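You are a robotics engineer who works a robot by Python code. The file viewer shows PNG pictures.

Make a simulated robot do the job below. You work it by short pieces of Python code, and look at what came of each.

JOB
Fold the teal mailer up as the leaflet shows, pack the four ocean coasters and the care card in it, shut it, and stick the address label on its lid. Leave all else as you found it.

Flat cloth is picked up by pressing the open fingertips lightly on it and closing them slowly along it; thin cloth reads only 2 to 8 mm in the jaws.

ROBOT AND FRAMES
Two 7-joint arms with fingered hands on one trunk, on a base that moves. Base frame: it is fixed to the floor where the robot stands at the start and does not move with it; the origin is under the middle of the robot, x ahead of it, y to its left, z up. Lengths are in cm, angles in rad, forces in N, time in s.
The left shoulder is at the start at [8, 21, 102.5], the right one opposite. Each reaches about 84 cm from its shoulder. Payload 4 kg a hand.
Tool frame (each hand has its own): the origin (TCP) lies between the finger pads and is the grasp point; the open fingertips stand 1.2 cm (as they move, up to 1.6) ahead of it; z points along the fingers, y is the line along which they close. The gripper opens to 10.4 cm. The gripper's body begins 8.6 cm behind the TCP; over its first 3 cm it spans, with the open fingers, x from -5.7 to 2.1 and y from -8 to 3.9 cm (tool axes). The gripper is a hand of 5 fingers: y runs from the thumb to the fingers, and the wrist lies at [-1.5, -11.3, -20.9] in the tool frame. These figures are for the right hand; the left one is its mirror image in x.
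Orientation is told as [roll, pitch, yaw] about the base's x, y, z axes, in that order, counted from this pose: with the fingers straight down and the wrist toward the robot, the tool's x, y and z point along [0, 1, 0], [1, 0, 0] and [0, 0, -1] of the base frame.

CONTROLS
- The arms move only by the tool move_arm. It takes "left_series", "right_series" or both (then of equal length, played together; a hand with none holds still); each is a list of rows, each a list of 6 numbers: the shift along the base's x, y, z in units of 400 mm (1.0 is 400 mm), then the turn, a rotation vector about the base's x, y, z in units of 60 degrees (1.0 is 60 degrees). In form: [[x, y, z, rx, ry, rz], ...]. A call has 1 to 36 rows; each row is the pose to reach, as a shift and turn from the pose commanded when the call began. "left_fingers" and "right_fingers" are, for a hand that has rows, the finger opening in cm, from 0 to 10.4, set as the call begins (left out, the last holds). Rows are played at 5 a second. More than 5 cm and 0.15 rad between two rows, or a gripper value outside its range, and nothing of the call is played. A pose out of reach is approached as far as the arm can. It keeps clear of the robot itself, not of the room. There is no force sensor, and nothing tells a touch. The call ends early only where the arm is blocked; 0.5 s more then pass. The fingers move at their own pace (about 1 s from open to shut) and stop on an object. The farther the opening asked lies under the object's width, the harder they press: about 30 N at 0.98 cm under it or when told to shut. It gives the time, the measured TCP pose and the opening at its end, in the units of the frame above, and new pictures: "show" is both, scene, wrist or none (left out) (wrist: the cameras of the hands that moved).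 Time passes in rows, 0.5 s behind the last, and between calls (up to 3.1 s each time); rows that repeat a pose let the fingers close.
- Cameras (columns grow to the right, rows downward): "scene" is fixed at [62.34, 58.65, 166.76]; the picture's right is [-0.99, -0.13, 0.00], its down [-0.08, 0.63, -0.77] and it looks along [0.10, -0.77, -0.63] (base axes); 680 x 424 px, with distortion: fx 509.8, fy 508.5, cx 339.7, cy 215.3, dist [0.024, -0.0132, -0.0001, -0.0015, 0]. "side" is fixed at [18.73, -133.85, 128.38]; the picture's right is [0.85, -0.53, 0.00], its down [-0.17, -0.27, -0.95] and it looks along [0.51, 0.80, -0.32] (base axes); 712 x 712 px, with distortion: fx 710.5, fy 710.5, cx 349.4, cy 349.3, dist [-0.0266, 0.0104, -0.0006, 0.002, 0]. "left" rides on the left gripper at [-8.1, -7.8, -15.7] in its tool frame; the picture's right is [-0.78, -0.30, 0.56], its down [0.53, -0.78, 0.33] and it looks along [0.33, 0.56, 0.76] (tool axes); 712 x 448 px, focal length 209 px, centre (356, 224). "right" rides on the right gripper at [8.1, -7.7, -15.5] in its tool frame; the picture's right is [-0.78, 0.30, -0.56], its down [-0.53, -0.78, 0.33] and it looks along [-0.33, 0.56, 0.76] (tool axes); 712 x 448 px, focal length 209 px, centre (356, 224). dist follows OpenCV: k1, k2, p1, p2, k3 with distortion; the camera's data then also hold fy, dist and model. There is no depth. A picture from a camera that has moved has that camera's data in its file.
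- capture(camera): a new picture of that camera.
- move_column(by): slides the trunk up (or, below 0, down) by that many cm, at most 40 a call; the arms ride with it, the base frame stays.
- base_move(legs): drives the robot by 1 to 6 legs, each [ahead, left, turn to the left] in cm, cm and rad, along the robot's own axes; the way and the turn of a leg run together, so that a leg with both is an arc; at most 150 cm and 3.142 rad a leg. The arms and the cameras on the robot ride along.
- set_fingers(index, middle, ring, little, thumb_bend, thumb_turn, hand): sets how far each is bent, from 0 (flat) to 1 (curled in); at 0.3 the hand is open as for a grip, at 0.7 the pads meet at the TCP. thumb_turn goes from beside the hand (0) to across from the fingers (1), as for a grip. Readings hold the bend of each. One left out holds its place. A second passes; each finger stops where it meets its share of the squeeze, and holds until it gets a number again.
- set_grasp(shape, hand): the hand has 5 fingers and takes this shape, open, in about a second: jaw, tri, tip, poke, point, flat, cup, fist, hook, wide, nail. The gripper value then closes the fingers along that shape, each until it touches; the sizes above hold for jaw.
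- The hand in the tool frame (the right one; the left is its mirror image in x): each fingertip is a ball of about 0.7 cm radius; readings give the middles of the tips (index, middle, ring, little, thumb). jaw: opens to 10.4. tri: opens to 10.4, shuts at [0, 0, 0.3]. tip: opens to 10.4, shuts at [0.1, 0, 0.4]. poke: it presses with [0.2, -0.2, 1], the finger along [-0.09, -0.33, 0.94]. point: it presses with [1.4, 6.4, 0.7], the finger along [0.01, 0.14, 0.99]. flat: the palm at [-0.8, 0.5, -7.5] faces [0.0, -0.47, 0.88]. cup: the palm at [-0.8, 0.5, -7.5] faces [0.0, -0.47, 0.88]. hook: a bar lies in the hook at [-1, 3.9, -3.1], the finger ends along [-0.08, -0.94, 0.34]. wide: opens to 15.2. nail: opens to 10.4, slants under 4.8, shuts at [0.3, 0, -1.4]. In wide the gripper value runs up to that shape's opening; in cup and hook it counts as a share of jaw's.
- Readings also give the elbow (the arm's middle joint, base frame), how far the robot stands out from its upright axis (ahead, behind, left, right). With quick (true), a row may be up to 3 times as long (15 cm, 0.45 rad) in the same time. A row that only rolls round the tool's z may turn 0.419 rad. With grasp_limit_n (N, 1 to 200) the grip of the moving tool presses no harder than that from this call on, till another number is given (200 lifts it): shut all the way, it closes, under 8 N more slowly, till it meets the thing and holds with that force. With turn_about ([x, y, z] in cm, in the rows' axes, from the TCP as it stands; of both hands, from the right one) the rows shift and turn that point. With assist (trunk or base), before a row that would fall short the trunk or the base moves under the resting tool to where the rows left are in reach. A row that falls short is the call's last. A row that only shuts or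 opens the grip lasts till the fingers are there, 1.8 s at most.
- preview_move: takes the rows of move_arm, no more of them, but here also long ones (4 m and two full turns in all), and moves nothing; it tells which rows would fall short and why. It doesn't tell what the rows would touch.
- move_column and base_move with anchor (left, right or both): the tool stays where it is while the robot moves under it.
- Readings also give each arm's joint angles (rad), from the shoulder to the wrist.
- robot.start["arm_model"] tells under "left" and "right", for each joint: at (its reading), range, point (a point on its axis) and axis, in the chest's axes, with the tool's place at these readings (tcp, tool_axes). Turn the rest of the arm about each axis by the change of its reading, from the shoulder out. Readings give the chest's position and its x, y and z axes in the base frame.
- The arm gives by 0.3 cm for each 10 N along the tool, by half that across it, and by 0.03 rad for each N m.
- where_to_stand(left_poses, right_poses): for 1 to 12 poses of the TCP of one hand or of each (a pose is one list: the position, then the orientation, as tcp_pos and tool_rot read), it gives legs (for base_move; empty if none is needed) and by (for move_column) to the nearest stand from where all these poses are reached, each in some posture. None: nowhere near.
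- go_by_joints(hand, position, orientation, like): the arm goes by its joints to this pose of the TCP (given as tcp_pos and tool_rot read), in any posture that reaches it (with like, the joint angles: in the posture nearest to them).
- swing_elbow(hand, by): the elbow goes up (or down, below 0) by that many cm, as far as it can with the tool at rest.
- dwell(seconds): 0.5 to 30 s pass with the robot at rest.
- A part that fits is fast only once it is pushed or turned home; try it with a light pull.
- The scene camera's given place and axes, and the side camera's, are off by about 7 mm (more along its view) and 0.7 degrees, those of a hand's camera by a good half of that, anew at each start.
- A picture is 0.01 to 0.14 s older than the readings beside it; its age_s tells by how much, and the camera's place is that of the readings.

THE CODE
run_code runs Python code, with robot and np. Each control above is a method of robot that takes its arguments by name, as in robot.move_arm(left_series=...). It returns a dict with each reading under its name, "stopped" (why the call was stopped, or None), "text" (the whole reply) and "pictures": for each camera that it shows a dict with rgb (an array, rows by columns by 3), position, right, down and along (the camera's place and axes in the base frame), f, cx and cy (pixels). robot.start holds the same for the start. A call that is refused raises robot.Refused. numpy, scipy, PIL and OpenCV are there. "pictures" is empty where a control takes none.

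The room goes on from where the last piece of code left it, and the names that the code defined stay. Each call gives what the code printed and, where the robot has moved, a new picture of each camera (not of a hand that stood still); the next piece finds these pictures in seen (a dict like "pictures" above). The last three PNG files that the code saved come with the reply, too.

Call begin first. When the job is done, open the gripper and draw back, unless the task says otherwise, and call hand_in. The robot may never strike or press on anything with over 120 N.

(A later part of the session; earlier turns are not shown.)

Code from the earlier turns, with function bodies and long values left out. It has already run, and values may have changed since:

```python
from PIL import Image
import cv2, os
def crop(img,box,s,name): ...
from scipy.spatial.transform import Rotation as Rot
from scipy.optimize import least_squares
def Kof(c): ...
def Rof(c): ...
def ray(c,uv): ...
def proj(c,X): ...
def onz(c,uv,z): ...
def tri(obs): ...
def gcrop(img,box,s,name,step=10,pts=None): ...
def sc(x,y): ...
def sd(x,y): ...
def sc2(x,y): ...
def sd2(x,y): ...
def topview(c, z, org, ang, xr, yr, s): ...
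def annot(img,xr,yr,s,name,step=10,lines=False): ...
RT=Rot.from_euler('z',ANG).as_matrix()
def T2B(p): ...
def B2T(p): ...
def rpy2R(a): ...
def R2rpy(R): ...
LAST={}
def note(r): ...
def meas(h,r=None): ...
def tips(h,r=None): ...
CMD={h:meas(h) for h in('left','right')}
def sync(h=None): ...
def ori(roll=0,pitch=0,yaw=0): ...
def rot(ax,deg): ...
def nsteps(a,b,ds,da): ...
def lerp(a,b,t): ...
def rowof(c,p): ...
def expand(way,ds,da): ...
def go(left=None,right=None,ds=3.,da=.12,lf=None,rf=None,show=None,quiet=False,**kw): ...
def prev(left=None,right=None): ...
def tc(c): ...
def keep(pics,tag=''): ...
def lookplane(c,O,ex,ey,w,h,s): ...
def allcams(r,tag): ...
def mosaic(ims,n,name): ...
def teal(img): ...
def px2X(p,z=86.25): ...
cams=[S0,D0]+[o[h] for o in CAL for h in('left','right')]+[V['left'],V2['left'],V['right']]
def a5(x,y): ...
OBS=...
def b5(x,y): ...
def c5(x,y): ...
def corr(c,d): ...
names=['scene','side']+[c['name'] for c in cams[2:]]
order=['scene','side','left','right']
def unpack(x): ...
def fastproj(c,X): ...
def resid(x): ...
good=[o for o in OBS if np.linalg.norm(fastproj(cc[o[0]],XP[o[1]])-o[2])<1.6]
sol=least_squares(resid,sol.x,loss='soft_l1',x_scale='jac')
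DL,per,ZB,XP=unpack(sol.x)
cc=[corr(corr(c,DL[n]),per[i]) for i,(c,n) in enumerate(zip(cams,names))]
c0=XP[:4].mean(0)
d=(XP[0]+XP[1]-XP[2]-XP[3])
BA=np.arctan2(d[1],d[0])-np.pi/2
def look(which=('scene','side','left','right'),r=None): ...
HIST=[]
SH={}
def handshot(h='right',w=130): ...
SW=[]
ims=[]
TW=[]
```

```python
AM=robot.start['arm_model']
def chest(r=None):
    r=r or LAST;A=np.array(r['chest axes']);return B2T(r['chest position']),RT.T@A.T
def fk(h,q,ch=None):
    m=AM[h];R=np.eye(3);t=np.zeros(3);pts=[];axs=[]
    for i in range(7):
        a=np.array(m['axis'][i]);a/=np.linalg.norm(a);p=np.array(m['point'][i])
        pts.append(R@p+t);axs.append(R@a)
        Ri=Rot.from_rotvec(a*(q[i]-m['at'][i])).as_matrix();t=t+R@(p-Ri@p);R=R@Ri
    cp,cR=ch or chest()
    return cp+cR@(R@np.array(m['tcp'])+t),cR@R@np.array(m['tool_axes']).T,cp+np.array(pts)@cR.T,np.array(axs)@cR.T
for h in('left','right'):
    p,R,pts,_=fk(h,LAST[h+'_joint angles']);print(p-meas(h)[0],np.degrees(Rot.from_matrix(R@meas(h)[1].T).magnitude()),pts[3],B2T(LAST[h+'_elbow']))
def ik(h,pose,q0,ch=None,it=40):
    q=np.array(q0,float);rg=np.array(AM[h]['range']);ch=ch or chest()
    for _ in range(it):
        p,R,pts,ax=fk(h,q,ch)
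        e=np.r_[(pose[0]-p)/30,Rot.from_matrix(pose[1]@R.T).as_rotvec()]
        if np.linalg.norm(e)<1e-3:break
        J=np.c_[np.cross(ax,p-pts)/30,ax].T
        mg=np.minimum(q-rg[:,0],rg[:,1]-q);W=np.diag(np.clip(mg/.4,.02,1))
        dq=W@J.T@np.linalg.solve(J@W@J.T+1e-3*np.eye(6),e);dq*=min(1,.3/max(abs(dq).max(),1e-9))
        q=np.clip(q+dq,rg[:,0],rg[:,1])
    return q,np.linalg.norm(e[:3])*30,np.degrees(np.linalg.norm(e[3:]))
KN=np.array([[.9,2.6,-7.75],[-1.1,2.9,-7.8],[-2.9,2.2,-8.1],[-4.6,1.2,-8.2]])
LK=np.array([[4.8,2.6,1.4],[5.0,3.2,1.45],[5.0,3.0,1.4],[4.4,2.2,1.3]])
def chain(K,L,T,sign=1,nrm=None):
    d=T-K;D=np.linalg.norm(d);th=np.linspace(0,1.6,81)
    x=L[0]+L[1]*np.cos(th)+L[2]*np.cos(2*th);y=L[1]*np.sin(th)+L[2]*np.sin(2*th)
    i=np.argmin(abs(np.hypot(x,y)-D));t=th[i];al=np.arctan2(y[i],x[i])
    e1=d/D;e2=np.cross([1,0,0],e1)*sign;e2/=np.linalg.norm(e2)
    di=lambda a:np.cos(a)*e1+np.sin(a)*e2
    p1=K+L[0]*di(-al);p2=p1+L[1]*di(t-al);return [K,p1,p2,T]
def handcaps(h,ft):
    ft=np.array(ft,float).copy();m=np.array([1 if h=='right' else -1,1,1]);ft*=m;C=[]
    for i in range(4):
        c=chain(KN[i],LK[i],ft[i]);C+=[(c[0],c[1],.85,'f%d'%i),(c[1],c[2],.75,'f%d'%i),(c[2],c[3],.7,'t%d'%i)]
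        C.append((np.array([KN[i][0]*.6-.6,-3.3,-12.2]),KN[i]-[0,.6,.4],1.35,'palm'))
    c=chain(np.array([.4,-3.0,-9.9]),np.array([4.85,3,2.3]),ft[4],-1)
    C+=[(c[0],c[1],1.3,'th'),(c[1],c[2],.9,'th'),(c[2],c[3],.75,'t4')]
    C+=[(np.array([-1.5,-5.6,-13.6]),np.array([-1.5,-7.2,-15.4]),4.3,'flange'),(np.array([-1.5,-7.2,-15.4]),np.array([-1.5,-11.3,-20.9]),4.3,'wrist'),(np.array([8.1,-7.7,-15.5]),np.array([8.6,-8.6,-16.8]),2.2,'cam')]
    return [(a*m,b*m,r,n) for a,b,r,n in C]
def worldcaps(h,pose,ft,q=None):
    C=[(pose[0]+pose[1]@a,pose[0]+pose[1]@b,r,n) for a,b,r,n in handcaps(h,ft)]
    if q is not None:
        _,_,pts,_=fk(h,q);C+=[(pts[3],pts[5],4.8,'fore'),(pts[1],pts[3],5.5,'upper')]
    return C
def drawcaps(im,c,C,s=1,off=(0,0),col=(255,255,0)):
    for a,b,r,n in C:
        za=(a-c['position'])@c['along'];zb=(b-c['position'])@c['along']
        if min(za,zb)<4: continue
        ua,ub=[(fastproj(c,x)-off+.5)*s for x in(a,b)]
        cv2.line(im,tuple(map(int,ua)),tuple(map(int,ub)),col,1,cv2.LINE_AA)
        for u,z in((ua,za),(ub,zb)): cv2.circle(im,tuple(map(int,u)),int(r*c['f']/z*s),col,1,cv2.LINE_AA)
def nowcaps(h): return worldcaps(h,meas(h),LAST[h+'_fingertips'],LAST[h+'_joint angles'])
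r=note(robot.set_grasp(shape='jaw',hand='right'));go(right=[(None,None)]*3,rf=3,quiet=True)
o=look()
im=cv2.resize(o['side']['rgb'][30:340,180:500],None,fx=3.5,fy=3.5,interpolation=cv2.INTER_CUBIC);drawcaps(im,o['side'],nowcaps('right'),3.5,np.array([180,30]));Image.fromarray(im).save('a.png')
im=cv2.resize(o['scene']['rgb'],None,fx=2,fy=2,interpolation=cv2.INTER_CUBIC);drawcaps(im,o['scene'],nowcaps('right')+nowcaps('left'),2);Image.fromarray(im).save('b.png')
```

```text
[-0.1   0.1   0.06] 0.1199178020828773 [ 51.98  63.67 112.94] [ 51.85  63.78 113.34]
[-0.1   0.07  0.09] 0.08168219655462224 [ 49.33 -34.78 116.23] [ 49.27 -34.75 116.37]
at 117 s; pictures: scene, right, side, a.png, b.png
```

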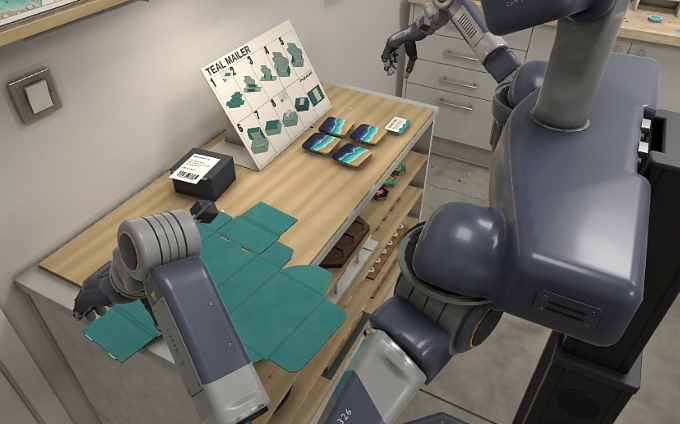

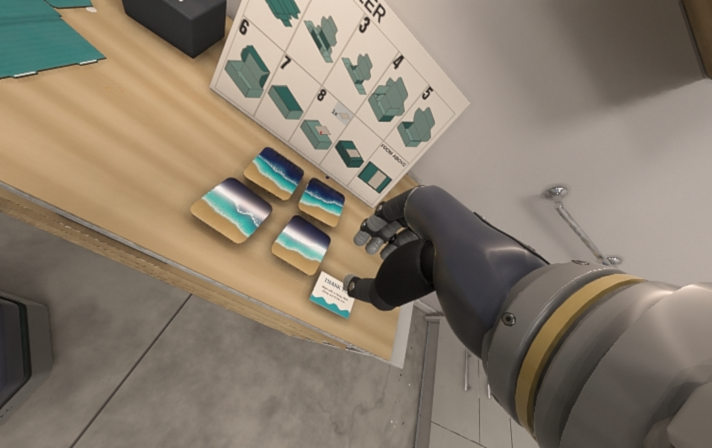

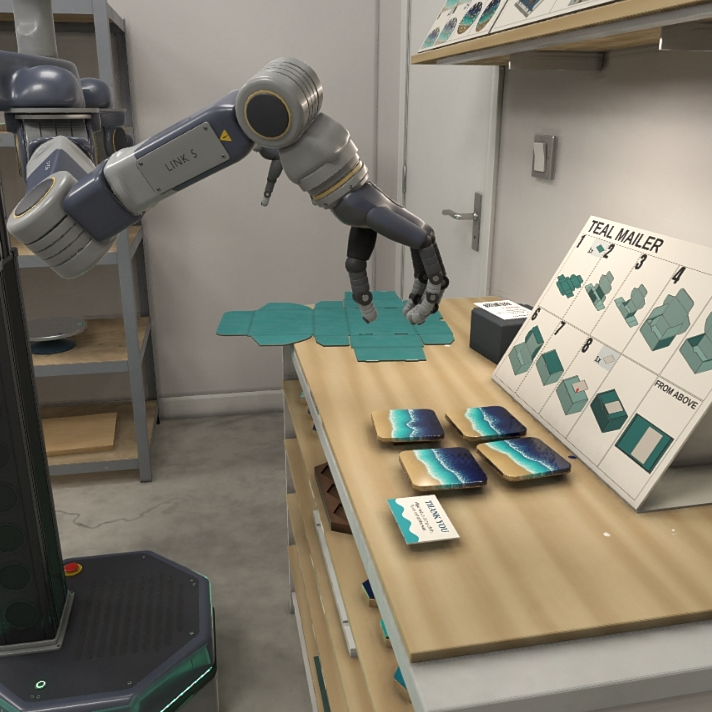

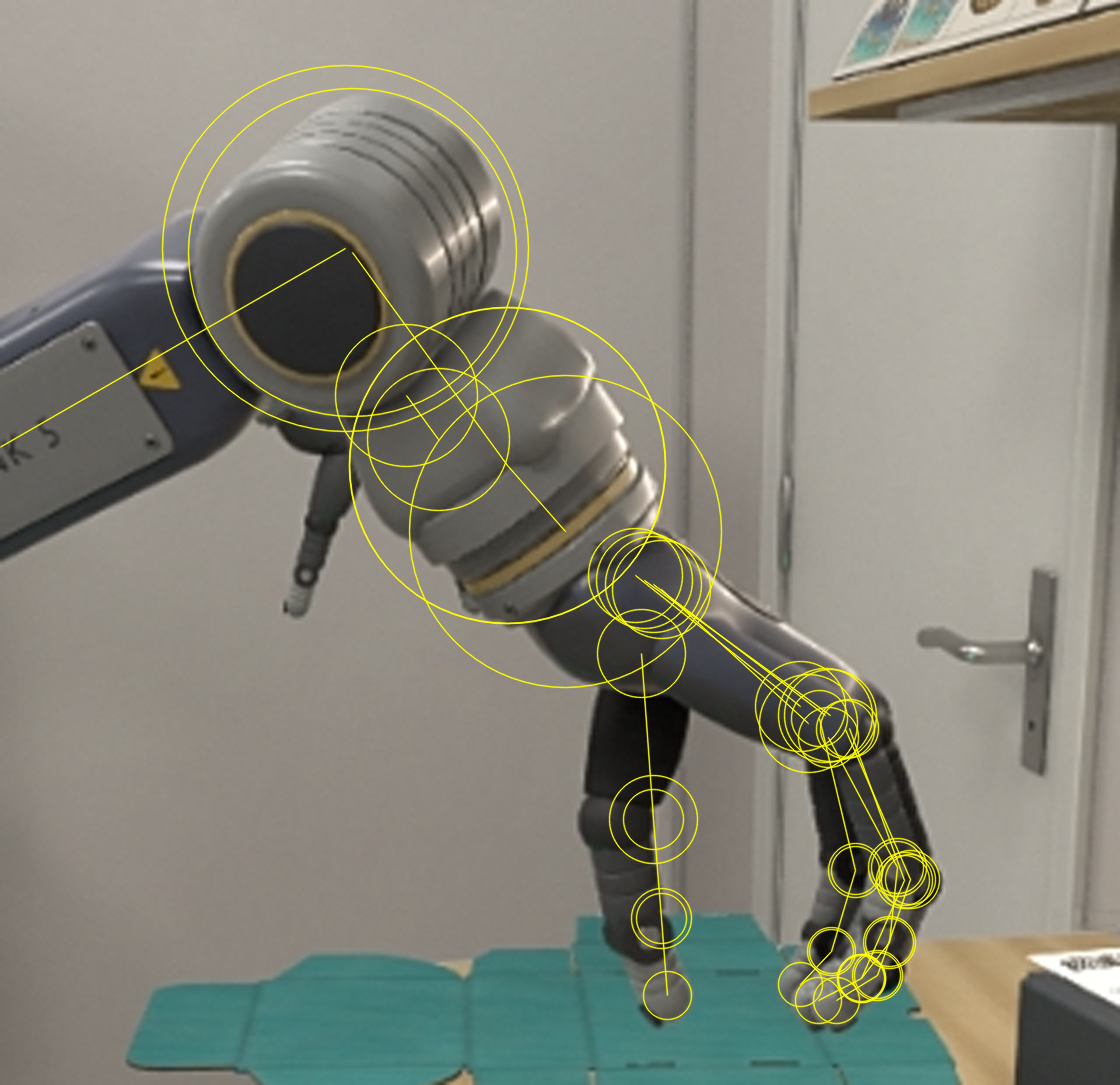

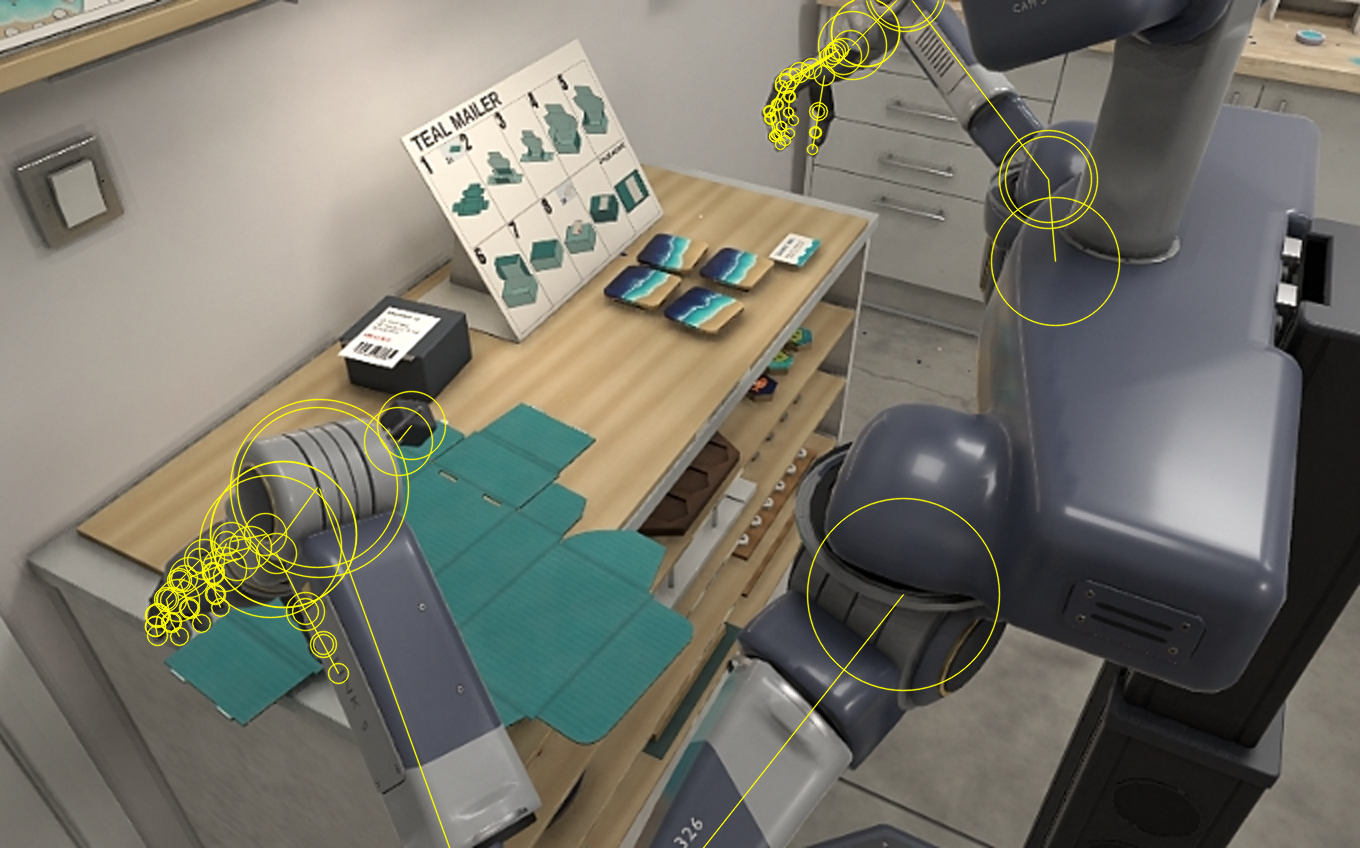

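```python
CMD['left']=(CMD['left'][0]+np.array([-.22,.08,.2]),CMD['left'][1]);CMD['right']=(CMD['right'][0]+np.array([-.27,-.02,.06]),CMD['right'][1])
_hc={}
def handcaps(h,ft):
    key=(h,tuple(np.round(np.array(ft).ravel(),2)))
    if key in _hc: return _hc[key]
    ft=np.array(ft,float).copy();m=np.array([1 if h=='right' else -1,1,1]);ft*=m;C=[]
    for i in range(4):
        c=chain(KN[i],LK[i],ft[i]);C+=[(c[0],c[1],.85,'p%d'%i),(c[1],c[2],.75,'m%d'%i),(c[2],c[3],.7,'t%d'%i)]
        C.append((np.array([KN[i][0]*.6-.6,-3.8,-11.9]),KN[i]-[0,.5,.4],1.4,'palm'))
    c=chain(np.array([.4,-3.7,-10.4]),np.array([5.3,3.3,2.3]),ft[4],-1)
    C+=[(c[0],c[1],1.3,'p4'),(c[1],c[2],.9,'m4'),(c[2],c[3],.75,'t4')]
    C+=[(np.array([-1.5,-5.9,-13.8]),np.array([-1.5,-7.2,-15.4]),3.6,'flange'),(np.array([-1.5,-7.8,-16.2]),np.array([-1.5,-11.3,-20.9]),4.4,'wrist'),(np.array([8.1,-7.9,-15.8]),np.array([8.6,-8.6,-16.8]),2.1,'cam')]
    _hc[key]=[(a*m,b*m,r,n) for a,b,r,n in C];return _hc[key]
ZT=86.0
# panel: name, parent, hinge point (a,b), outward dir (a,b), polygon in flat blank coords
def mir(P,sa=1,sb=1): return [(a*sa,b*sb) for a,b in P]
PAN=[('base',None,None,None,[(6.65,10.3),(6.65,-10.3),(-6.65,-10.3),(-6.65,10.3)]),
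('F','base',(6.65,0),(1,0),[(6.65,9.95),(13.75,9.95),(13.75,-9.95),(6.65,-9.95)]),
('B','base',(-6.65,0),(-1,0),[(-6.65,9.95),(-13.68,9.95),(-13.68,-9.95),(-6.65,-9.95)]),
('lid','B',(-13.68,0),(-1,0),[(-13.68,9.15),(-26.63,9.15),(-26.63,-9.15),(-13.68,-9.15)]),
('tuck','lid',(-26.63,0),(-1,0),[(-26.63,8.7),(-31.2,8.7),(-32.55,8.1),(-33.15,6.7),(-33.15,-6.7),(-32.55,-8.1),(-31.2,-8.7),(-26.63,-8.7)])]
ear=[(7.0,9.95),(7.0,15.9),(7.35,16.25),(12.0,16.25),(13.25,13.8),(13.45,9.95)]
dust=[(-14.0,9.15),(-14.2,10.4),(-15.0,11.9),(-16.5,13.4),(-19.3,15.35),(-23.85,15.35),(-26.0,9.15)]
for n,sb in(('p',1),('m',-1)):
    PAN+=[('eF'+n,'F',(0,9.95*sb),(0,sb),mir(ear,1,sb)),('eB'+n,'B',(0,9.95*sb),(0,sb),mir(ear,-1,sb)),('d'+n,'lid',(0,9.15*sb),(0,sb),mir(dust,1,sb)),
    ('S'+n,'base',(0,10.3*sb),(0,sb),mir([(6.75,10.3),(6.75,17.45),(-6.75,17.45),(-6.75,10.3)],1,sb)),
    ('P'+n,'S'+n,(0,17.45*sb),(0,sb),mir([(6.35,17.45),(6.35,18.15),(-6.35,18.15),(-6.35,17.45)],1,sb)),
    ('I'+n,'P'+n,(0,18.15*sb),(0,sb),mir([(6.35,18.15),(6.05,25.0),(-6.05,25.0),(-6.35,18.15)],1,sb))]
PD={p[0]:p for p in PAN}
def rodr(ax,t):
    x,y,z=ax;K=np.array([[0,-z,y],[z,0,-x],[-y,x,0]]);return np.eye(3)+np.sin(t)*K+(1-np.cos(t))*K@K
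def frames(st):
    R=rodr((0,0,1),np.radians(st['yaw']))@rodr((1,0,0),np.radians(st.get('ra',0)))@rodr((0,1,0),np.radians(st.get('rb',0)))
    T={'base':(R,np.array([st['u'],st['v'],ZT+.15+st.get('dz',0)]))}
    for n,par,hp,od,_ in PAN[1:]:
        Rp,tp=T[par];Ri=rodr((od[1],-od[0],0),np.radians(st.get(n,0)));p=np.array([hp[0],hp[1],0.])
        T[n]=(Rp@Ri,tp+Rp@(p-Ri@p))
    return T
def ppt(st,n,a,b,c=0,T=None):
    R,t=(T or frames(st))[n];return R@np.array([a,b,c],float)+t
def polys(st):
    T=frames(st);return {p[0]:np.c_[np.array(p[4]),np.zeros(len(p[4]))]@T[p[0]][0].T+T[p[0]][1] for p in PAN}
def drawbox(im,c,st,s=1,off=(0,0),col=(255,0,255)):
    for n,Pw in polys(st).items():
        for a,b in zip(Pw,np.roll(Pw,-1,0)):
            if min((a-c['position'])@c['along'],(b-c['position'])@c['along'])<2: continue
            u=(fastproj(c,np.array([a,b]))-off+.5)*s-.5
            if abs(u).max()<2e4: cv2.line(im,tuple(map(int,u[0]*16)),tuple(map(int,u[1]*16)),col,1,cv2.LINE_AA,4)
def poly_dist(Q,P):
    A=np.array(P,float);B=np.roll(A,-1,0);E=B-A
    W=Q[:,None,:2]-A;t=np.clip((W*E).sum(2)/(E*E).sum(1),0,1);d=np.linalg.norm(W-t[...,None]*E,axis=2).min(1)
    cr=E[:,0]*W[...,1]-E[:,1]*W[...,0];ins=(cr>=0).all(1)|(cr<=0).all(1)
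    return np.hypot(np.where(ins,0,d),Q[:,2])
def cap_pts(C):
    P=[];Rr=[];N=[]
    for a,b,r,n in C:
        k=int(np.linalg.norm(b-a)/max(r*.8,.6))+2;t=np.linspace(0,1,k)[:,None];P.append(a+(b-a)*t);Rr+=[r]*k;N+=[n]*k
    return np.concatenate(P),np.array(Rr),np.array(N)
def boxdist(X,lo,hi):
    d=np.maximum(np.array(lo)-X,X-np.array(hi));return np.linalg.norm(np.maximum(d,0),axis=1)+np.minimum(d.max(1),0)
OBST={'table':((80.0,-74.5,0),(135,36.5,86.0)),'ledge':((79.5,-79,0),(135,41,85.2)),'disp':((113.5,-10,86),(129,5,94)),'leaf':((110,-60,86),(135,-15,113)),'wall':((134,-200,0),(200,200,250)),'shelf':((110,-100,134),(135,45,142)),'items':((81,-62,86),(109,-30,88.5))}
def dists(X,Rr,st):
    D={k:boxdist(X,*v)-Rr for k,v in OBST.items()}
    if st is not None:
        T=frames(st)
        for p in PAN:
            R,t=T[p[0]];D[p[0]]=poly_dist((X-t)@R,p[4])-Rr-.15
    return D
def clear(h,pose,ft,st,q=None,other=None,lim=1.0):
    X,Rr,N=cap_pts(worldcaps(h,pose,ft,q));D=dists(X,Rr,st)
    if other is not None:
        Y,Ry,_=cap_pts(other);D['other']=(np.linalg.norm(X[:,None]-Y,axis=2)-Ry).min(1)-Rr
    out=[]
    for k,d in D.items():
        for n in set(N[d<lim]): out.append((round(float(d[N==n].min()),2),str(n),k))
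    return sorted(out)
ST=dict(u=c0[0],v=c0[1],yaw=np.degrees(BA))
CROP={'scene':(60,130,380,410),'side':(190,160,530,400),'left':(0,0,712,448),'right':(0,0,712,448)}
def show(o,st=None,name='a.png',cams=None,caps=None,crop=None,W=760,n=2):
    ims=[]
    for k in cams or o:
        c=o[k];b=(crop or {}).get(k,CROP[k]);s=W/(b[2]-b[0])
        im=cv2.resize(c['rgb'][b[1]:b[3],b[0]:b[2]],None,fx=s,fy=s,interpolation=cv2.INTER_CUBIC)
        if st: drawbox(im,c,st,s,np.array(b[:2]))
        if caps: drawcaps(im,c,caps,s,np.array(b[:2]))
        ims.append(im)
    mosaic(ims,min(n,len(ims)),name)
show(o,ST)
annot(topview(cc[4],86,(0,0),0,(70,136),(-20,45),14),(70,136),(-20,45),14,'b.png',5,True)
```

```text
at 117 s; pictures: a.png, b.png
```

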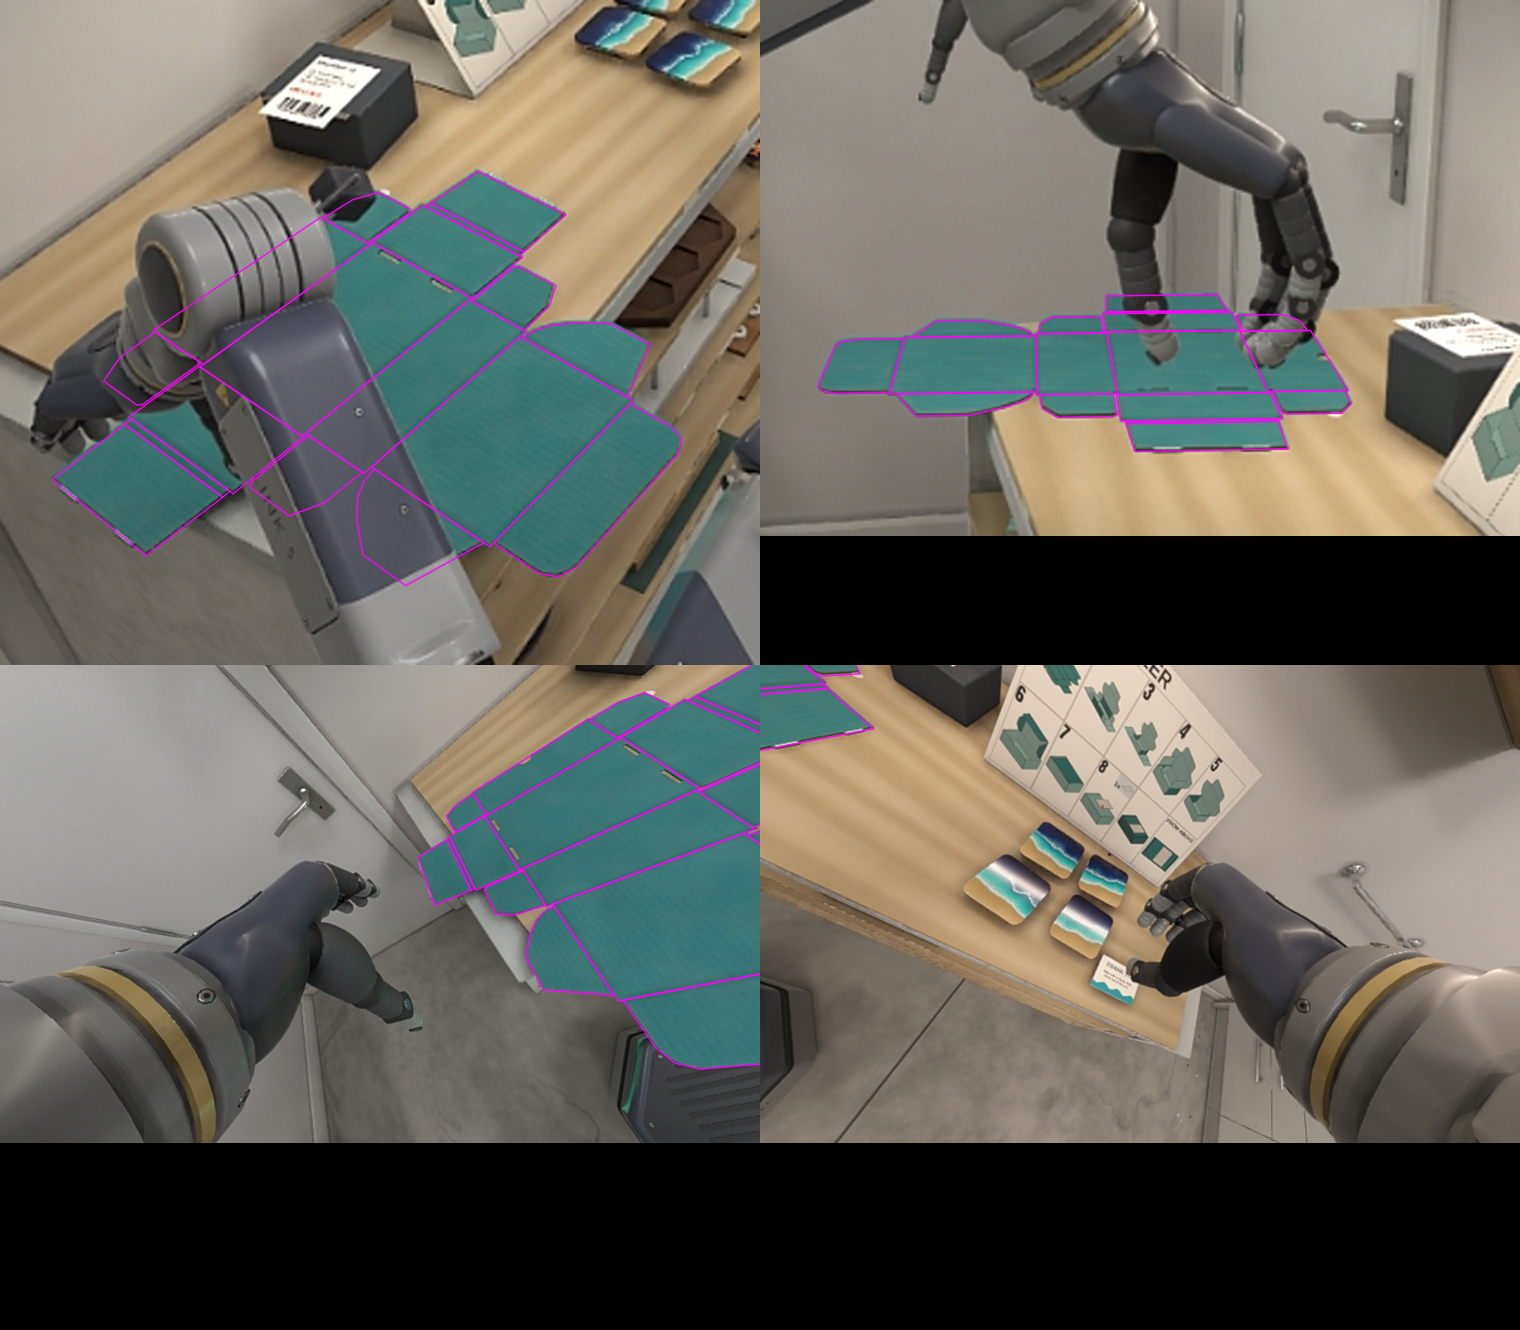

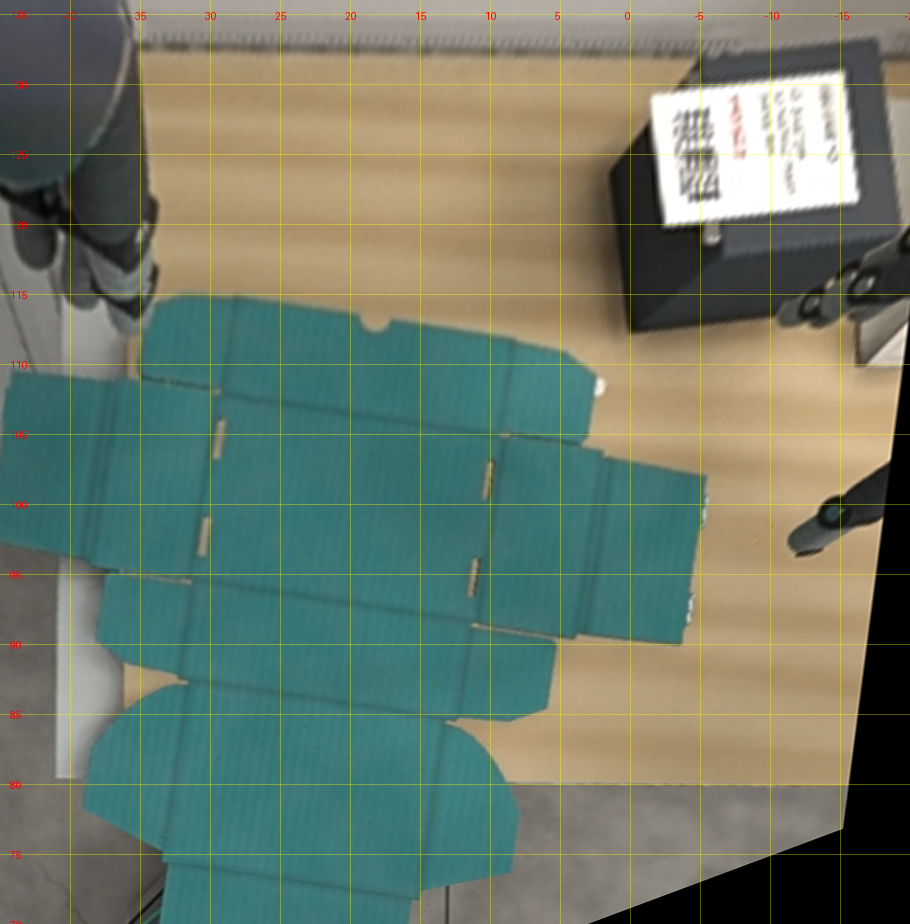

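```python
OBST.update({'table':((80.1,-75,0),(133,36.1,86.0)),'ledge':((80,-79,0),(133,41,85.2)),'disp':((112.3,-12,86),(125,3.5,94)),'leaf':((110,-61,86),(135,-16,113)),'wall':((132.5,-200,0),(200,200,250))})
def mirft(ft): return np.array(ft,float)*np.array([-1,1,1])
FLAT=np.array([[1.19,9.64,-2.49],[-1.08,10.6,-2.03],[-3.18,9.67,-2.41],[-5.41,7.53,-3.61],[3.9,4.4,-5.25]])
def jawft(w):
    y=w/2+.7;return np.array([[.6,y,.38],[-1.1,y,.41],[-2.7,y+.05,0],[-4.25,y+.1,-1.3],[0,-y,.3]])
def FT(h,ft): return np.array(ft,float) if h=='right' else mirft(ft)
def tippose(X,R,tip): return (np.array(X,float)-R@np.array(tip,float),R)
def check(h,poses,ft,sts,other=None,lim=1.0,q=None):
    q=LAST[h+'_joint angles'] if q is None else q
    if not isinstance(sts,list): sts=[sts]*len(poses)
    for i,(p,s_) in enumerate(zip(poses,sts)):
        q,ep,er=ik(h,p,q,it=80);rg=np.array(AM[h]['range']);mg=np.minimum(q-rg[:,0],rg[:,1]-q)
        print(i,p[0],'ik %.1f %.1f'%(ep,er),'lim j%d %.2f'%(mg.argmin()+1,mg.min()),clear(h,p,ft,s_,q,other,lim)[:7])
    return q
def S_(st,**k): d=dict(st);d.update(k);return d
yb=ST['yaw']
hold=(ppt(ST,'base',3.5,5,.15+1.1),ori(0,0,yb-80))
for th in(0,60,90,100,110,120): print(th,clear('left',hold,FT('left',jawft(4)),S_(ST,B=th),ik('left',hold,LAST['left_joint angles'])[0],lim=1.5))
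plan=[(0,17.5,-3,(0,-50,50)),(15,17,-3,(0,-42,45)),(30,14,-2,(0,-33,40)),(45,10,-1,(0,-23,30)),(60,6,0,(0,-15,20)),(75,5.5,0,(0,-5,10)),(90,5.5,0,(0,5,5)),(105,5.5,0,(0,15,5))]
sts=[S_(ST,B=t) for t,_,_,_ in plan]
poses=[tippose(ppt(s_,'B',-6.65-rho,b,-.85),ori(e[0],e[1],e[2]+yb),FLAT[1]) for s_,(t,rho,b,e) in zip(sts,plan)]
check('right',poses,FLAT,sts)
print(prev(right=[(np.array([72,-15,100]),ori(0,-30,30)),(poses[0][0]+[-3,-15,-4],poses[0][1])]+poses))
print(prev(left=[hold]))
```

```text
0 [(-0.01, 't1', 'base'), (0.02, 't0', 'base'), (0.05, 't4', 'base'), (0.29, 't1', 'table'), (0.32, 't0', 'table'), (0.35, 't4', 'table'), (0.4, 't2', 'F'), (0.4, 't2', 'base'), (0.58, 'm1', 'base'), (0.7, 't2', 'table'), (0.88, 'm1', 'table'), (0.96, 't1', 'F'), (1.0, 'm0', 'base'), (1.09, 't1', 'ledge'), (1.12, 'm1', 'F'), (1.12, 't0', 'ledge'), (1.15, 't4', 'ledge'), (1.16, 'm2', 'F'), (1.17, 'm2', 'base'), (1.3, 'm0', 'table'), (1.46, 'm2', 'table')]
60 [(-0.01, 't1', 'base'), (0.02, 't0', 'base'), (0.05, 't4', 'base'), (0.29, 't1', 'table'), (0.32, 't0', 'table'), (0.35, 't4', 'table'), (0.4, 't2', 'F'), (0.4, 't2', 'base'), (0.58, 'm1', 'base'), (0.7, 't2', 'table'), (0.88, 'm1', 'table'), (0.96, 't1', 'F'), (1.0, 'm0', 'base'), (1.09, 't1', 'ledge'), (1.12, 'm1', 'F'), (1.12, 't0', 'ledge'), (1.15, 't4', 'ledge'), (1.16, 'm2', 'F'), (1.17, 'm2', 'base'), (1.3, 'm0', 'table'), (1.46, 'm2', 'table')]
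90 [(-2.06, 'cam', 'dp'), (-0.01, 't1', 'base'), (0.02, 't0', 'base'), (0.04, 'fore', 'tuck'), (0.05, 't4', 'base'), (0.11, 'cam', 'lid'), (0.29, 't1', 'table'), (0.32, 't0', 'table'), (0.35, 't4', 'table'), (0.4, 't2', 'F'), (0.4, 't2', 'base'), (0.58, 'm1', 'base'), (0.7, 't2', 'table'), (0.88, 'm1', 'table'), (0.96, 't1', 'F'), (1.0, 'm0', 'base'), (1.09, 't1', 'ledge'), (1.12, 'm1', 'F'), (1.12, 't0', 'ledge'), (1.15, 't4', 'ledge'), (1.16, 'm2', 'F'), (1.17, 'm2', 'base'), (1.3, 'm0', 'table'), (1.46, 'm2', 'table')]
100 [(-0.08, 'cam', 'dp'), (-0.01, 't1', 'base'), (0.02, 't0', 'base'), (0.05, 't4', 'base'), (0.17, 'fore', 'tuck'), (0.29, 't1', 'table'), (0.32, 't0', 'table'), (0.35, 't4', 'table'), (0.4, 't2', 'F'), (0.4, 't2', 'base'), (0.58, 'm1', 'base'), (0.7, 't2', 'table'), (0.86, 'cam', 'lid'), (0.88, 'm1', 'table'), (0.96, 't1', 'F'), (1.0, 'm0', 'base'), (1.09, 't1', 'ledge'), (1.12, 'm1', 'F'), (1.12, 't0', 'ledge'), (1.15, 't4', 'ledge'), (1.16, 'm2', 'F'), (1.17, 'm2', 'base'), (1.3, 'm0', 'table'), (1.46, 'm2', 'table')]
110 [(-0.46, 'wrist', 'dp'), (-0.01, 't1', 'base'), (0.02, 't0', 'base'), (0.05, 't4', 'base'), (0.29, 't1', 'table'), (0.32, 't0', 'table'), (0.35, 't4', 'table'), (0.4, 'fore', 'tuck'), (0.4, 't2', 'F'), (0.4, 't2', 'base'), (0.41, 'flange', 'dp'), (0.58, 'm1', 'base'), (0.7, 't2', 'table'), (0.74, 'wrist', 'lid'), (0.88, 'm1', 'table'), (0.96, 't1', 'F'), (1.0, 'm0', 'base'), (1.07, 'wrist', 'tuck'), (1.09, 't1', 'ledge'), (1.12, 'm1', 'F'), (1.12, 't0', 'ledge'), (1.15, 't4', 'ledge'), (1.16, 'm2', 'F'), (1.17, 'm2', 'base'), (1.3, 'm0', 'table'), (1.42, 'flange', 'lid'), (1.46, 'm2', 'table')]
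120 [(-2.45, 'wrist', 'dp'), (-2.3, 'flange', 'dp'), (-1.21, 'flange', 'lid'), (-0.74, 'wrist', 'lid'), (-0.42, 'flange', 'tuck'), (-0.3, 'wrist', 'tuck'), (-0.01, 't1', 'base'), (0.02, 't0', 'base'), (0.05, 't4', 'base'), (0.14, 'palm', 'lid'), (0.19, 'palm', 'dp'), (0.29, 't1', 'table'), (0.32, 't0', 'table'), (0.35, 't4', 'table'), (0.4, 't2', 'F'), (0.4, 't2', 'base'), (0.58, 'm1', 'base'), (0.62, 'p4', 'lid'), (0.7, 'p4', 'dp'), (0.7, 't2', 'table'), (0.88, 'm1', 'table'), (0.96, 't1', 'F'), (1.0, 'm0', 'base'), (1.09, 't1', 'ledge'), (1.12, 'm1', 'F'), (1.12, 't0', 'ledge'), (1.15, 't4', 'ledge'), (1.16, 'm2', 'F'), (1.17, 'm2', 'base'), (1.3, 'm0', 'table'), (1.46, 'm2', 'table')]
0 [70.6  18.41 75.88] ik 0.0 0.0 lim j1 0.05 [(-0.0, 't1', 'lid'), (0.08, 'm1', 'lid'), (0.44, 't0', 'lid'), (0.45, 't0', 'tuck'), (0.47, 't2', 'lid'), (0.5, 'm1', 'tuck'), (0.6, 'm0', 'tuck')]
1 [70.22 17.95 81.13] ik 0.0 0.0 lim j2 0.00 [(0.0, 't1', 'lid'), (0.12, 't2', 'lid'), (0.15, 'm1', 'lid'), (0.37, 'm2', 'lid'), (0.67, 't3', 'lid'), (0.74, 'm1', 'tuck'), (0.77, 'm3', 'dm')]
2 [73.1  18.19 84.94] ik 0.0 0.0 lim j2 0.00 [(-0.13, 't2', 'lid'), (0.0, 't1', 'lid'), (0.2, 'm2', 'lid'), (0.22, 't3', 'lid'), (0.24, 'm1', 'lid'), (0.42, 'm3', 'lid'), (0.71, 'm3', 'dm')]
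3 [76.54 19.31 86.61] ik 0.0 0.0 lim j2 0.00 [(-0.12, 't2', 'lid'), (0.0, 't1', 'lid'), (0.37, 'm2', 'lid'), (0.39, 'm1', 'lid'), (0.4, 't3', 'lid'), (0.74, 'm3', 'lid')]
4 [79.58 21.11 86.22] ik 0.0 0.0 lim j2 0.00 [(0.0, 't1', 'B'), (0.13, 't2', 'B'), (0.39, 't1', 'lid'), (0.42, 't2', 'lid'), (0.61, 'm1', 'lid'), (0.62, 'm1', 'B'), (0.81, 'm2', 'lid')]
5 [80.39 22.58 88.3 ] ik 0.0 0.0 lim j2 0.00 [(0.0, 't1', 'B'), (0.48, 't2', 'B'), (0.73, 't1', 'lid'), (0.77, 'm1', 'B'), (0.81, 'm1', 'lid'), (0.87, 't2', 'lid')]
6 [81.53 23.29 90.55] ik 0.0 0.0 lim j2 0.00 [(-0.0, 't1', 'B'), (0.71, 't2', 'B'), (0.79, 't1', 'lid'), (0.88, 'm1', 'B'), (0.93, 'm1', 'lid')]
7 [82.94 23.08 92.47] ik 0.0 0.0 lim j2 0.00 [(-0.0, 't1', 'B'), (0.75, 't2', 'B'), (0.83, 't1', 'lid'), (0.98, 'm1', 'B')]
right hand would fall short: row 5, 6, 7, 8, 9, 10 (row 5: the arm would meet the robot's body; short by 0.7 cm and 0.035 rad; another posture of the arm reaches the last pose; with assist the robot looks for a place from which the rows are in reach)
right fingertips at the last pose, as now bent (base frame): [[87.8, -8.0, 91.5], [87.1, -9.5, 91.5], [86.6, -11.1, 91.9], [86.4, -12.7, 93.0], [83.7, -6.8, 92.7]]
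left hand would fall short: row 1 (row 1: joint 4 at its end (1 is at the shoulder); short by 2.3 cm and 0.087 rad; no clear posture reaches the last pose from here; it does with the base 10.0 cm ahead and 0.0 to the left; it does with the tool turned by [0.227, -0.471, 0.0] rad about the base axes; with assist the robot looks for a place from which the rows are in reach)
left fingertips at the last pose, as now bent (base frame): [[103.4, -18.8, 87.1], [104.9, -19.4, 87.0], [106.5, -20.1, 87.5], [108.0, -20.3, 89.4], [107.8, -7.9, 87.2]]
at 117 s; pictures: scene, side
```

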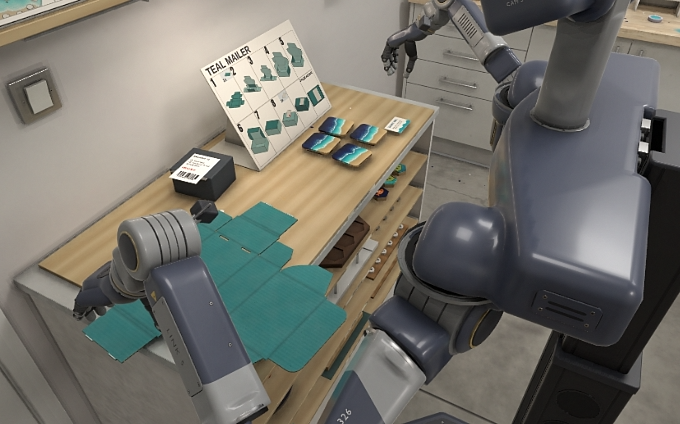

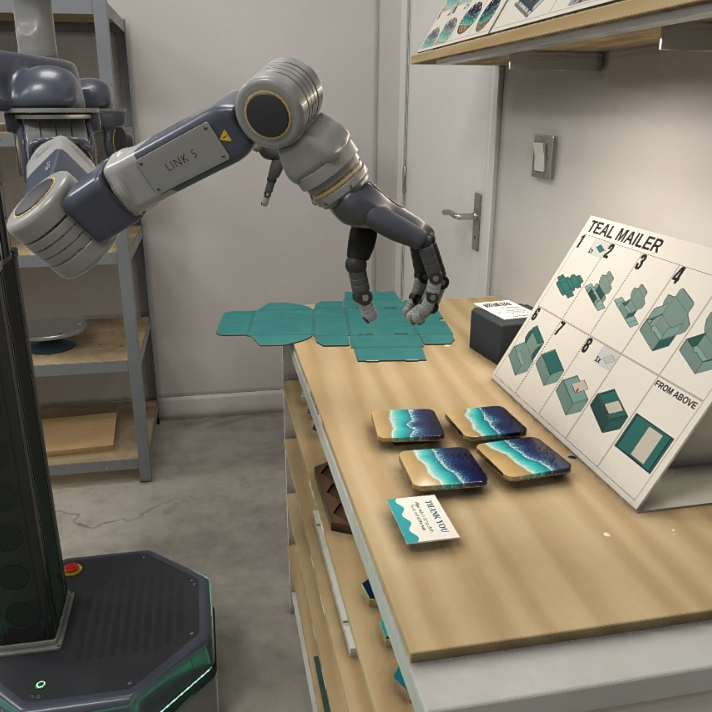

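```python
def ikpath(h,poses,q=None,start=None):
    q=np.array(LAST[h+'_joint angles'] if q is None else q);cur=start or CMD[h];out=[]
    for p in poses:
        k=nsteps(cur,p,6,.25)
        for j in range(k): q,ep,er=ik(h,lerp(cur,p,(j+1)/k),q,it=15 if j<k-1 else 60)
        cur=p;out.append((q,ep,er))
    return out
def check(h,poses,ft,sts,other=None,lim=1.0,ign=(),n=6):
    if not isinstance(sts,list): sts=[sts]*len(poses)
    rg=np.array(AM[h]['range'])
    for i,(p,s_,(q,ep,er)) in enumerate(zip(poses,sts,ikpath(h,poses))):
        mg=np.minimum(q-rg[:,0],rg[:,1]-q)
        print(i,p[0],'ik %.1f %.1f'%(ep,er),'j%d %.2f'%(mg.argmin()+1,mg.min()),' '.join('%s/%s:%.1f'%(a,b,d) for d,a,b in [x for x in clear(h,p,ft,s_,q,other,lim) if x[2] not in ign][:n]))
def pv(**k): print(prev(**k).split('\n')[0][:330])
hold=(ppt(ST,'base',2,4,.15+1.1),ori(0,0,yb-55))
check('left',[hold]*4,FT('left',jawft(4)),[S_(ST,B=t) for t in(50,60,70,80)],lim=2,ign=('base','table','ledge','F'))
pv(left=[hold])
plan=[(0,17.5,-4,(0,-48,75)),(15,17,-4,(0,-42,70)),(30,14,-4,(0,-30,65)),(45,10,-4,(0,-20,60)),(60,6,-4,(0,-10,55)),(75,5.5,-4,(0,0,45)),(90,5.5,-4,(0,10,35))]
sts=[S_(ST,B=t) for t,_,_,_ in plan]
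poses=[tippose(ppt(s_,'B',-6.65-rho,b,-.85),ori(e[0],e[1],e[2]+yb),FLAT[1]) for s_,(t,rho,b,e) in zip(sts,plan)]
app=[(np.array([72,-20,100]),ori(0,-30,50)),(poses[0][0]+[-2,-16,-4],poses[0][1]),(poses[0][0]+[0,0,-3],poses[0][1])]
check('right',app+poses,FLAT,[ST]*3+sts)
pv(right=app+poses)
```

```text
0 [102.17  24.05  87.4 ] ik 0.0 0.0 j4 0.56 
1 [102.17  24.05  87.4 ] ik 0.0 0.0 j4 0.56 
2 [102.17  24.05  87.4 ] ik 0.0 0.0 j4 0.56 cam/lid:0.8 cam/tuck:1.3 fore/dp:1.6
3 [102.17  24.05  87.4 ] ik 0.0 0.0 j4 0.56 cam/lid:-2.1 cam/tuck:-0.6 fore/dp:0.6 cam/dp:0.8 fore/tuck:1.9
every row is in reach
0 [ 72 -20 100] ik 0.0 0.0 j1 0.12 
1 [69.88 -0.6  72.06] ik 0.0 0.0 j1 0.02 
2 [71.88 15.4  73.06] ik 0.0 0.0 j1 0.01 
3 [71.88 15.4  76.06] ik 0.0 0.0 j1 0.02 t1/lid:-0.0 m1/lid:0.0 t0/lid:0.4 t0/tuck:0.4 p1/lid:0.4 t2/lid:0.4
4 [71.89 14.75 81.13] ik 0.0 0.0 j1 0.04 t2/lid:-0.1 t1/lid:0.0 m1/lid:0.0 m2/lid:0.0 m3/dm:0.1 t3/lid:0.1
5 [74.58 13.14 85.36] ik 0.0 0.0 j1 0.04 p3/dm:-1.0 m3/dm:-0.9 t2/lid:-0.6 t3/dm:-0.6 t3/lid:-0.6 m2/lid:-0.6
6 [78.19 12.04 87.09] ik 0.0 0.0 j1 0.02 p3/dm:-0.9 m2/lid:-0.9 t2/lid:-0.8 palm/dm:-0.6 p2/dm:-0.6 m2/dm:-0.5
7 [80.97 11.46 87.08] ik 0.0 0.0 j1 0.01 p3/dm:-0.9 m2/B:-0.9 t2/B:-0.8 m2/lid:-0.7 m3/dm:-0.6 t2/lid:-0.4
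8 [81.01 12.37 89.21] ik 0.0 0.0 j2 0.00 m3/dm:-0.9 t3/dm:-0.8 t2/B:-0.8 t3/B:-0.6 t3/lid:-0.5 m2/B:-0.4
9 [81.42 13.76 91.49] ik 0.0 0.0 j2 0.00 t2/B:-0.5 t3/dm:-0.2 t3/lid:-0.2 t3/B:-0.0 t1/B:0.0 t2/lid:0.0
every row is in reach
at 117 s; pictures: scene, side
```

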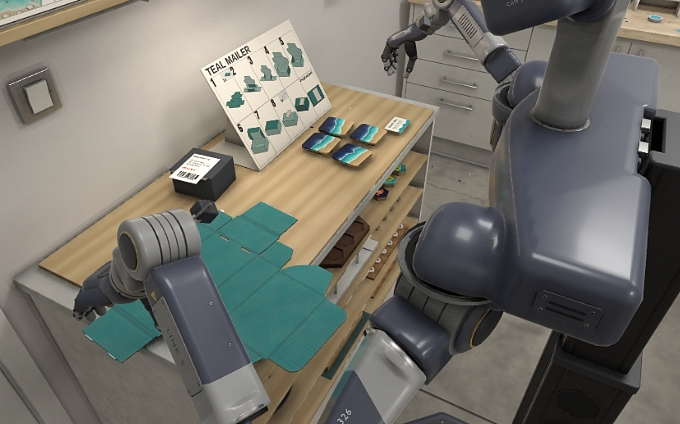

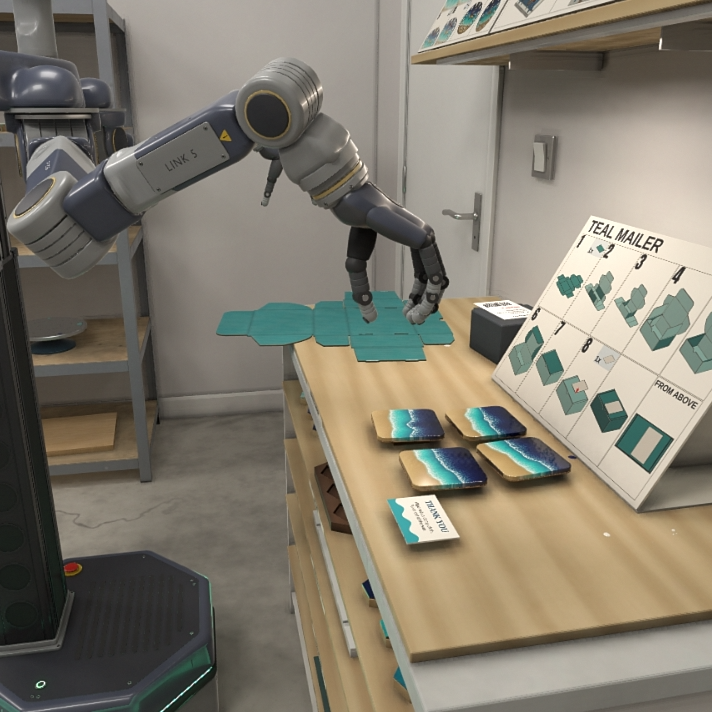

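```python
def optR(h,X,ti,ft,st,Rn,other=None,marg=.8,w=3.,free=('t0','t1','t2','t3','m0','m1','m2'),ign=()):
    ft=np.array(ft);Pl,Rr,N=cap_pts(handcaps(h,ft));tip=ft[ti]
    dt=np.linalg.norm(Pl-tip,axis=1);mg=np.minimum(marg+np.maximum(dt-8,0)*.08,np.maximum(dt-.8,0)*.12)
    if other is not None: Y,Ry,_=cap_pts(other)
    def f(x):
        R=Rot.from_rotvec(x).as_matrix()@Rn;W=(Pl-tip)@R.T+X;D=dists(W,Rr,st)
        d=np.min([v for k,v in D.items() if k not in ign],0)
        r=[np.maximum(mg-d,0),x*w*.3]
        if other is not None: r.append(np.maximum(2.-((np.linalg.norm(W[:,None]-Y,axis=2)-Ry).min(1)-Rr),0))
        return np.concatenate(r)
    x=least_squares(f,np.zeros(3),diff_step=None,max_nfev=40).x
    return tippose(X,Rot.from_rotvec(x).as_matrix()@Rn,tip)
def eul(R): return np.degrees(R2rpy(R)).round(0)
plan=[(0,17.5,-4,(0,-50,70)),(15,17,-4,(0,-47,65)),(30,14,-4,(0,-40,60)),(45,10,-4,(0,-30,52)),(60,6,-4,(0,-20,45)),(75,5.5,-4,(0,-10,38)),(90,5.5,-4,(0,5,30))]
sts=[S_(ST,B=t) for t,_,_,_ in plan]
poses=[optR('right',ppt(s_,'B',-6.65-rho,b,-.85),1,FLAT,s_,ori(e[0],e[1],e[2]+yb)) for s_,(t,rho,b,e) in zip(sts,plan)]
print([eul(p[1]) for p in poses])
app=[(np.array([72,-20,100]),ori(0,-30,50)),(poses[0][0]+[-2,-16,-3],poses[0][1]),(poses[0][0]+[0,0,-2.5],poses[0][1])]
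check('right',app+poses,FLAT,[ST]*3+sts,n=4)
pv(right=app+poses)
def setf(h,vals,n=2):
    for _ in range(n): r=note(robot.set_fingers(hand=h,**dict(zip(('index','middle','ring','little','thumb_bend','thumb_turn'),map(float,vals)))))
    return np.array(r[h+'_fingertips'])
print(setf('right',(0,0,0,0,1,0)))
r=go(left=[(hold[0]+[0,0,10],hold[1]),(hold[0]+[0,0,1.5],hold[1])],lf=4,right=app[:2])
print(tips('left'))
```

```text
[array([  0., -50.,  61.]), array([  5., -48.,  52.]), array([ 15., -43.,  36.]), array([ 15., -33.,  24.]), array([ 10., -23.,  16.]), array([  3., -12.,  13.]), array([-1.,  3., 12.])]
0 [ 72 -20 100] ik 0.0 0.0 j1 0.12 
1 [69.64 -0.01 72.88] ik 0.0 0.0 j1 0.00 
2 [71.64 15.99 73.38] ik 0.0 0.0 j1 0.01 
3 [71.64 15.99 75.88] ik 0.0 0.0 j1 0.01 t1/lid:-0.0 m1/lid:0.1 t0/lid:0.4 t0/tuck:0.4
4 [71.5  16.29 80.54] ik 0.0 0.0 j1 0.02 t1/lid:0.0 t2/lid:0.2 m1/lid:0.2 m2/lid:0.5
5 [73.72 16.67 83.99] ik 0.0 0.0 j1 0.01 t1/lid:0.0 t2/lid:0.1 m1/lid:0.3 m2/lid:0.5
6 [76.87 16.86 85.45] ik 0.0 0.0 j2 0.00 t1/lid:-0.0 t2/lid:0.1 m1/lid:0.5 m2/lid:0.7
7 [79.63 16.81 85.13] ik 0.0 0.0 j2 0.00 t1/B:0.0 t2/B:0.1 t1/lid:0.4 m1/B:0.7
8 [80.26 16.67 87.03] ik 0.0 0.0 j2 0.00 t1/B:0.0 t2/B:0.1 t1/lid:0.8 m1/B:0.8
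9 [80.88 16.45 90.2 ] ik 0.0 0.0 j2 0.00 t1/B:0.0 t2/B:0.1 t2/lid:0.6 t1/lid:0.8
every row is in reach
[[ 1.21  9.62 -2.41]
 [-1.16 10.67 -1.88]
 [-3.15  9.79 -2.39]
 [-5.34  7.58 -3.54]
 [ 4.    4.32 -5.32]]
left tcp [102.19  23.93  88.92] err [ 0.02 -0.12  0.02] rot err 0.2 w 3.97 q [0.271, 1.18, -1.093, 0.651, 1.478, -1.101, -0.946]
right tcp [69.66 -0.05 72.73] err [ 0.02 -0.04 -0.15] rot err 0.3 w 5.11 q [1.388, -0.08, -0.525, 1.042, 1.288, -1.819, -2.203]
[[102.86  21.23  88.45]
 [104.39  21.98  88.53]
 [105.87  22.62  88.98]
 [107.22  23.1   90.07]
 [100.91  26.48  88.61]]
at 126 s; pictures: scene, right, left, side
```

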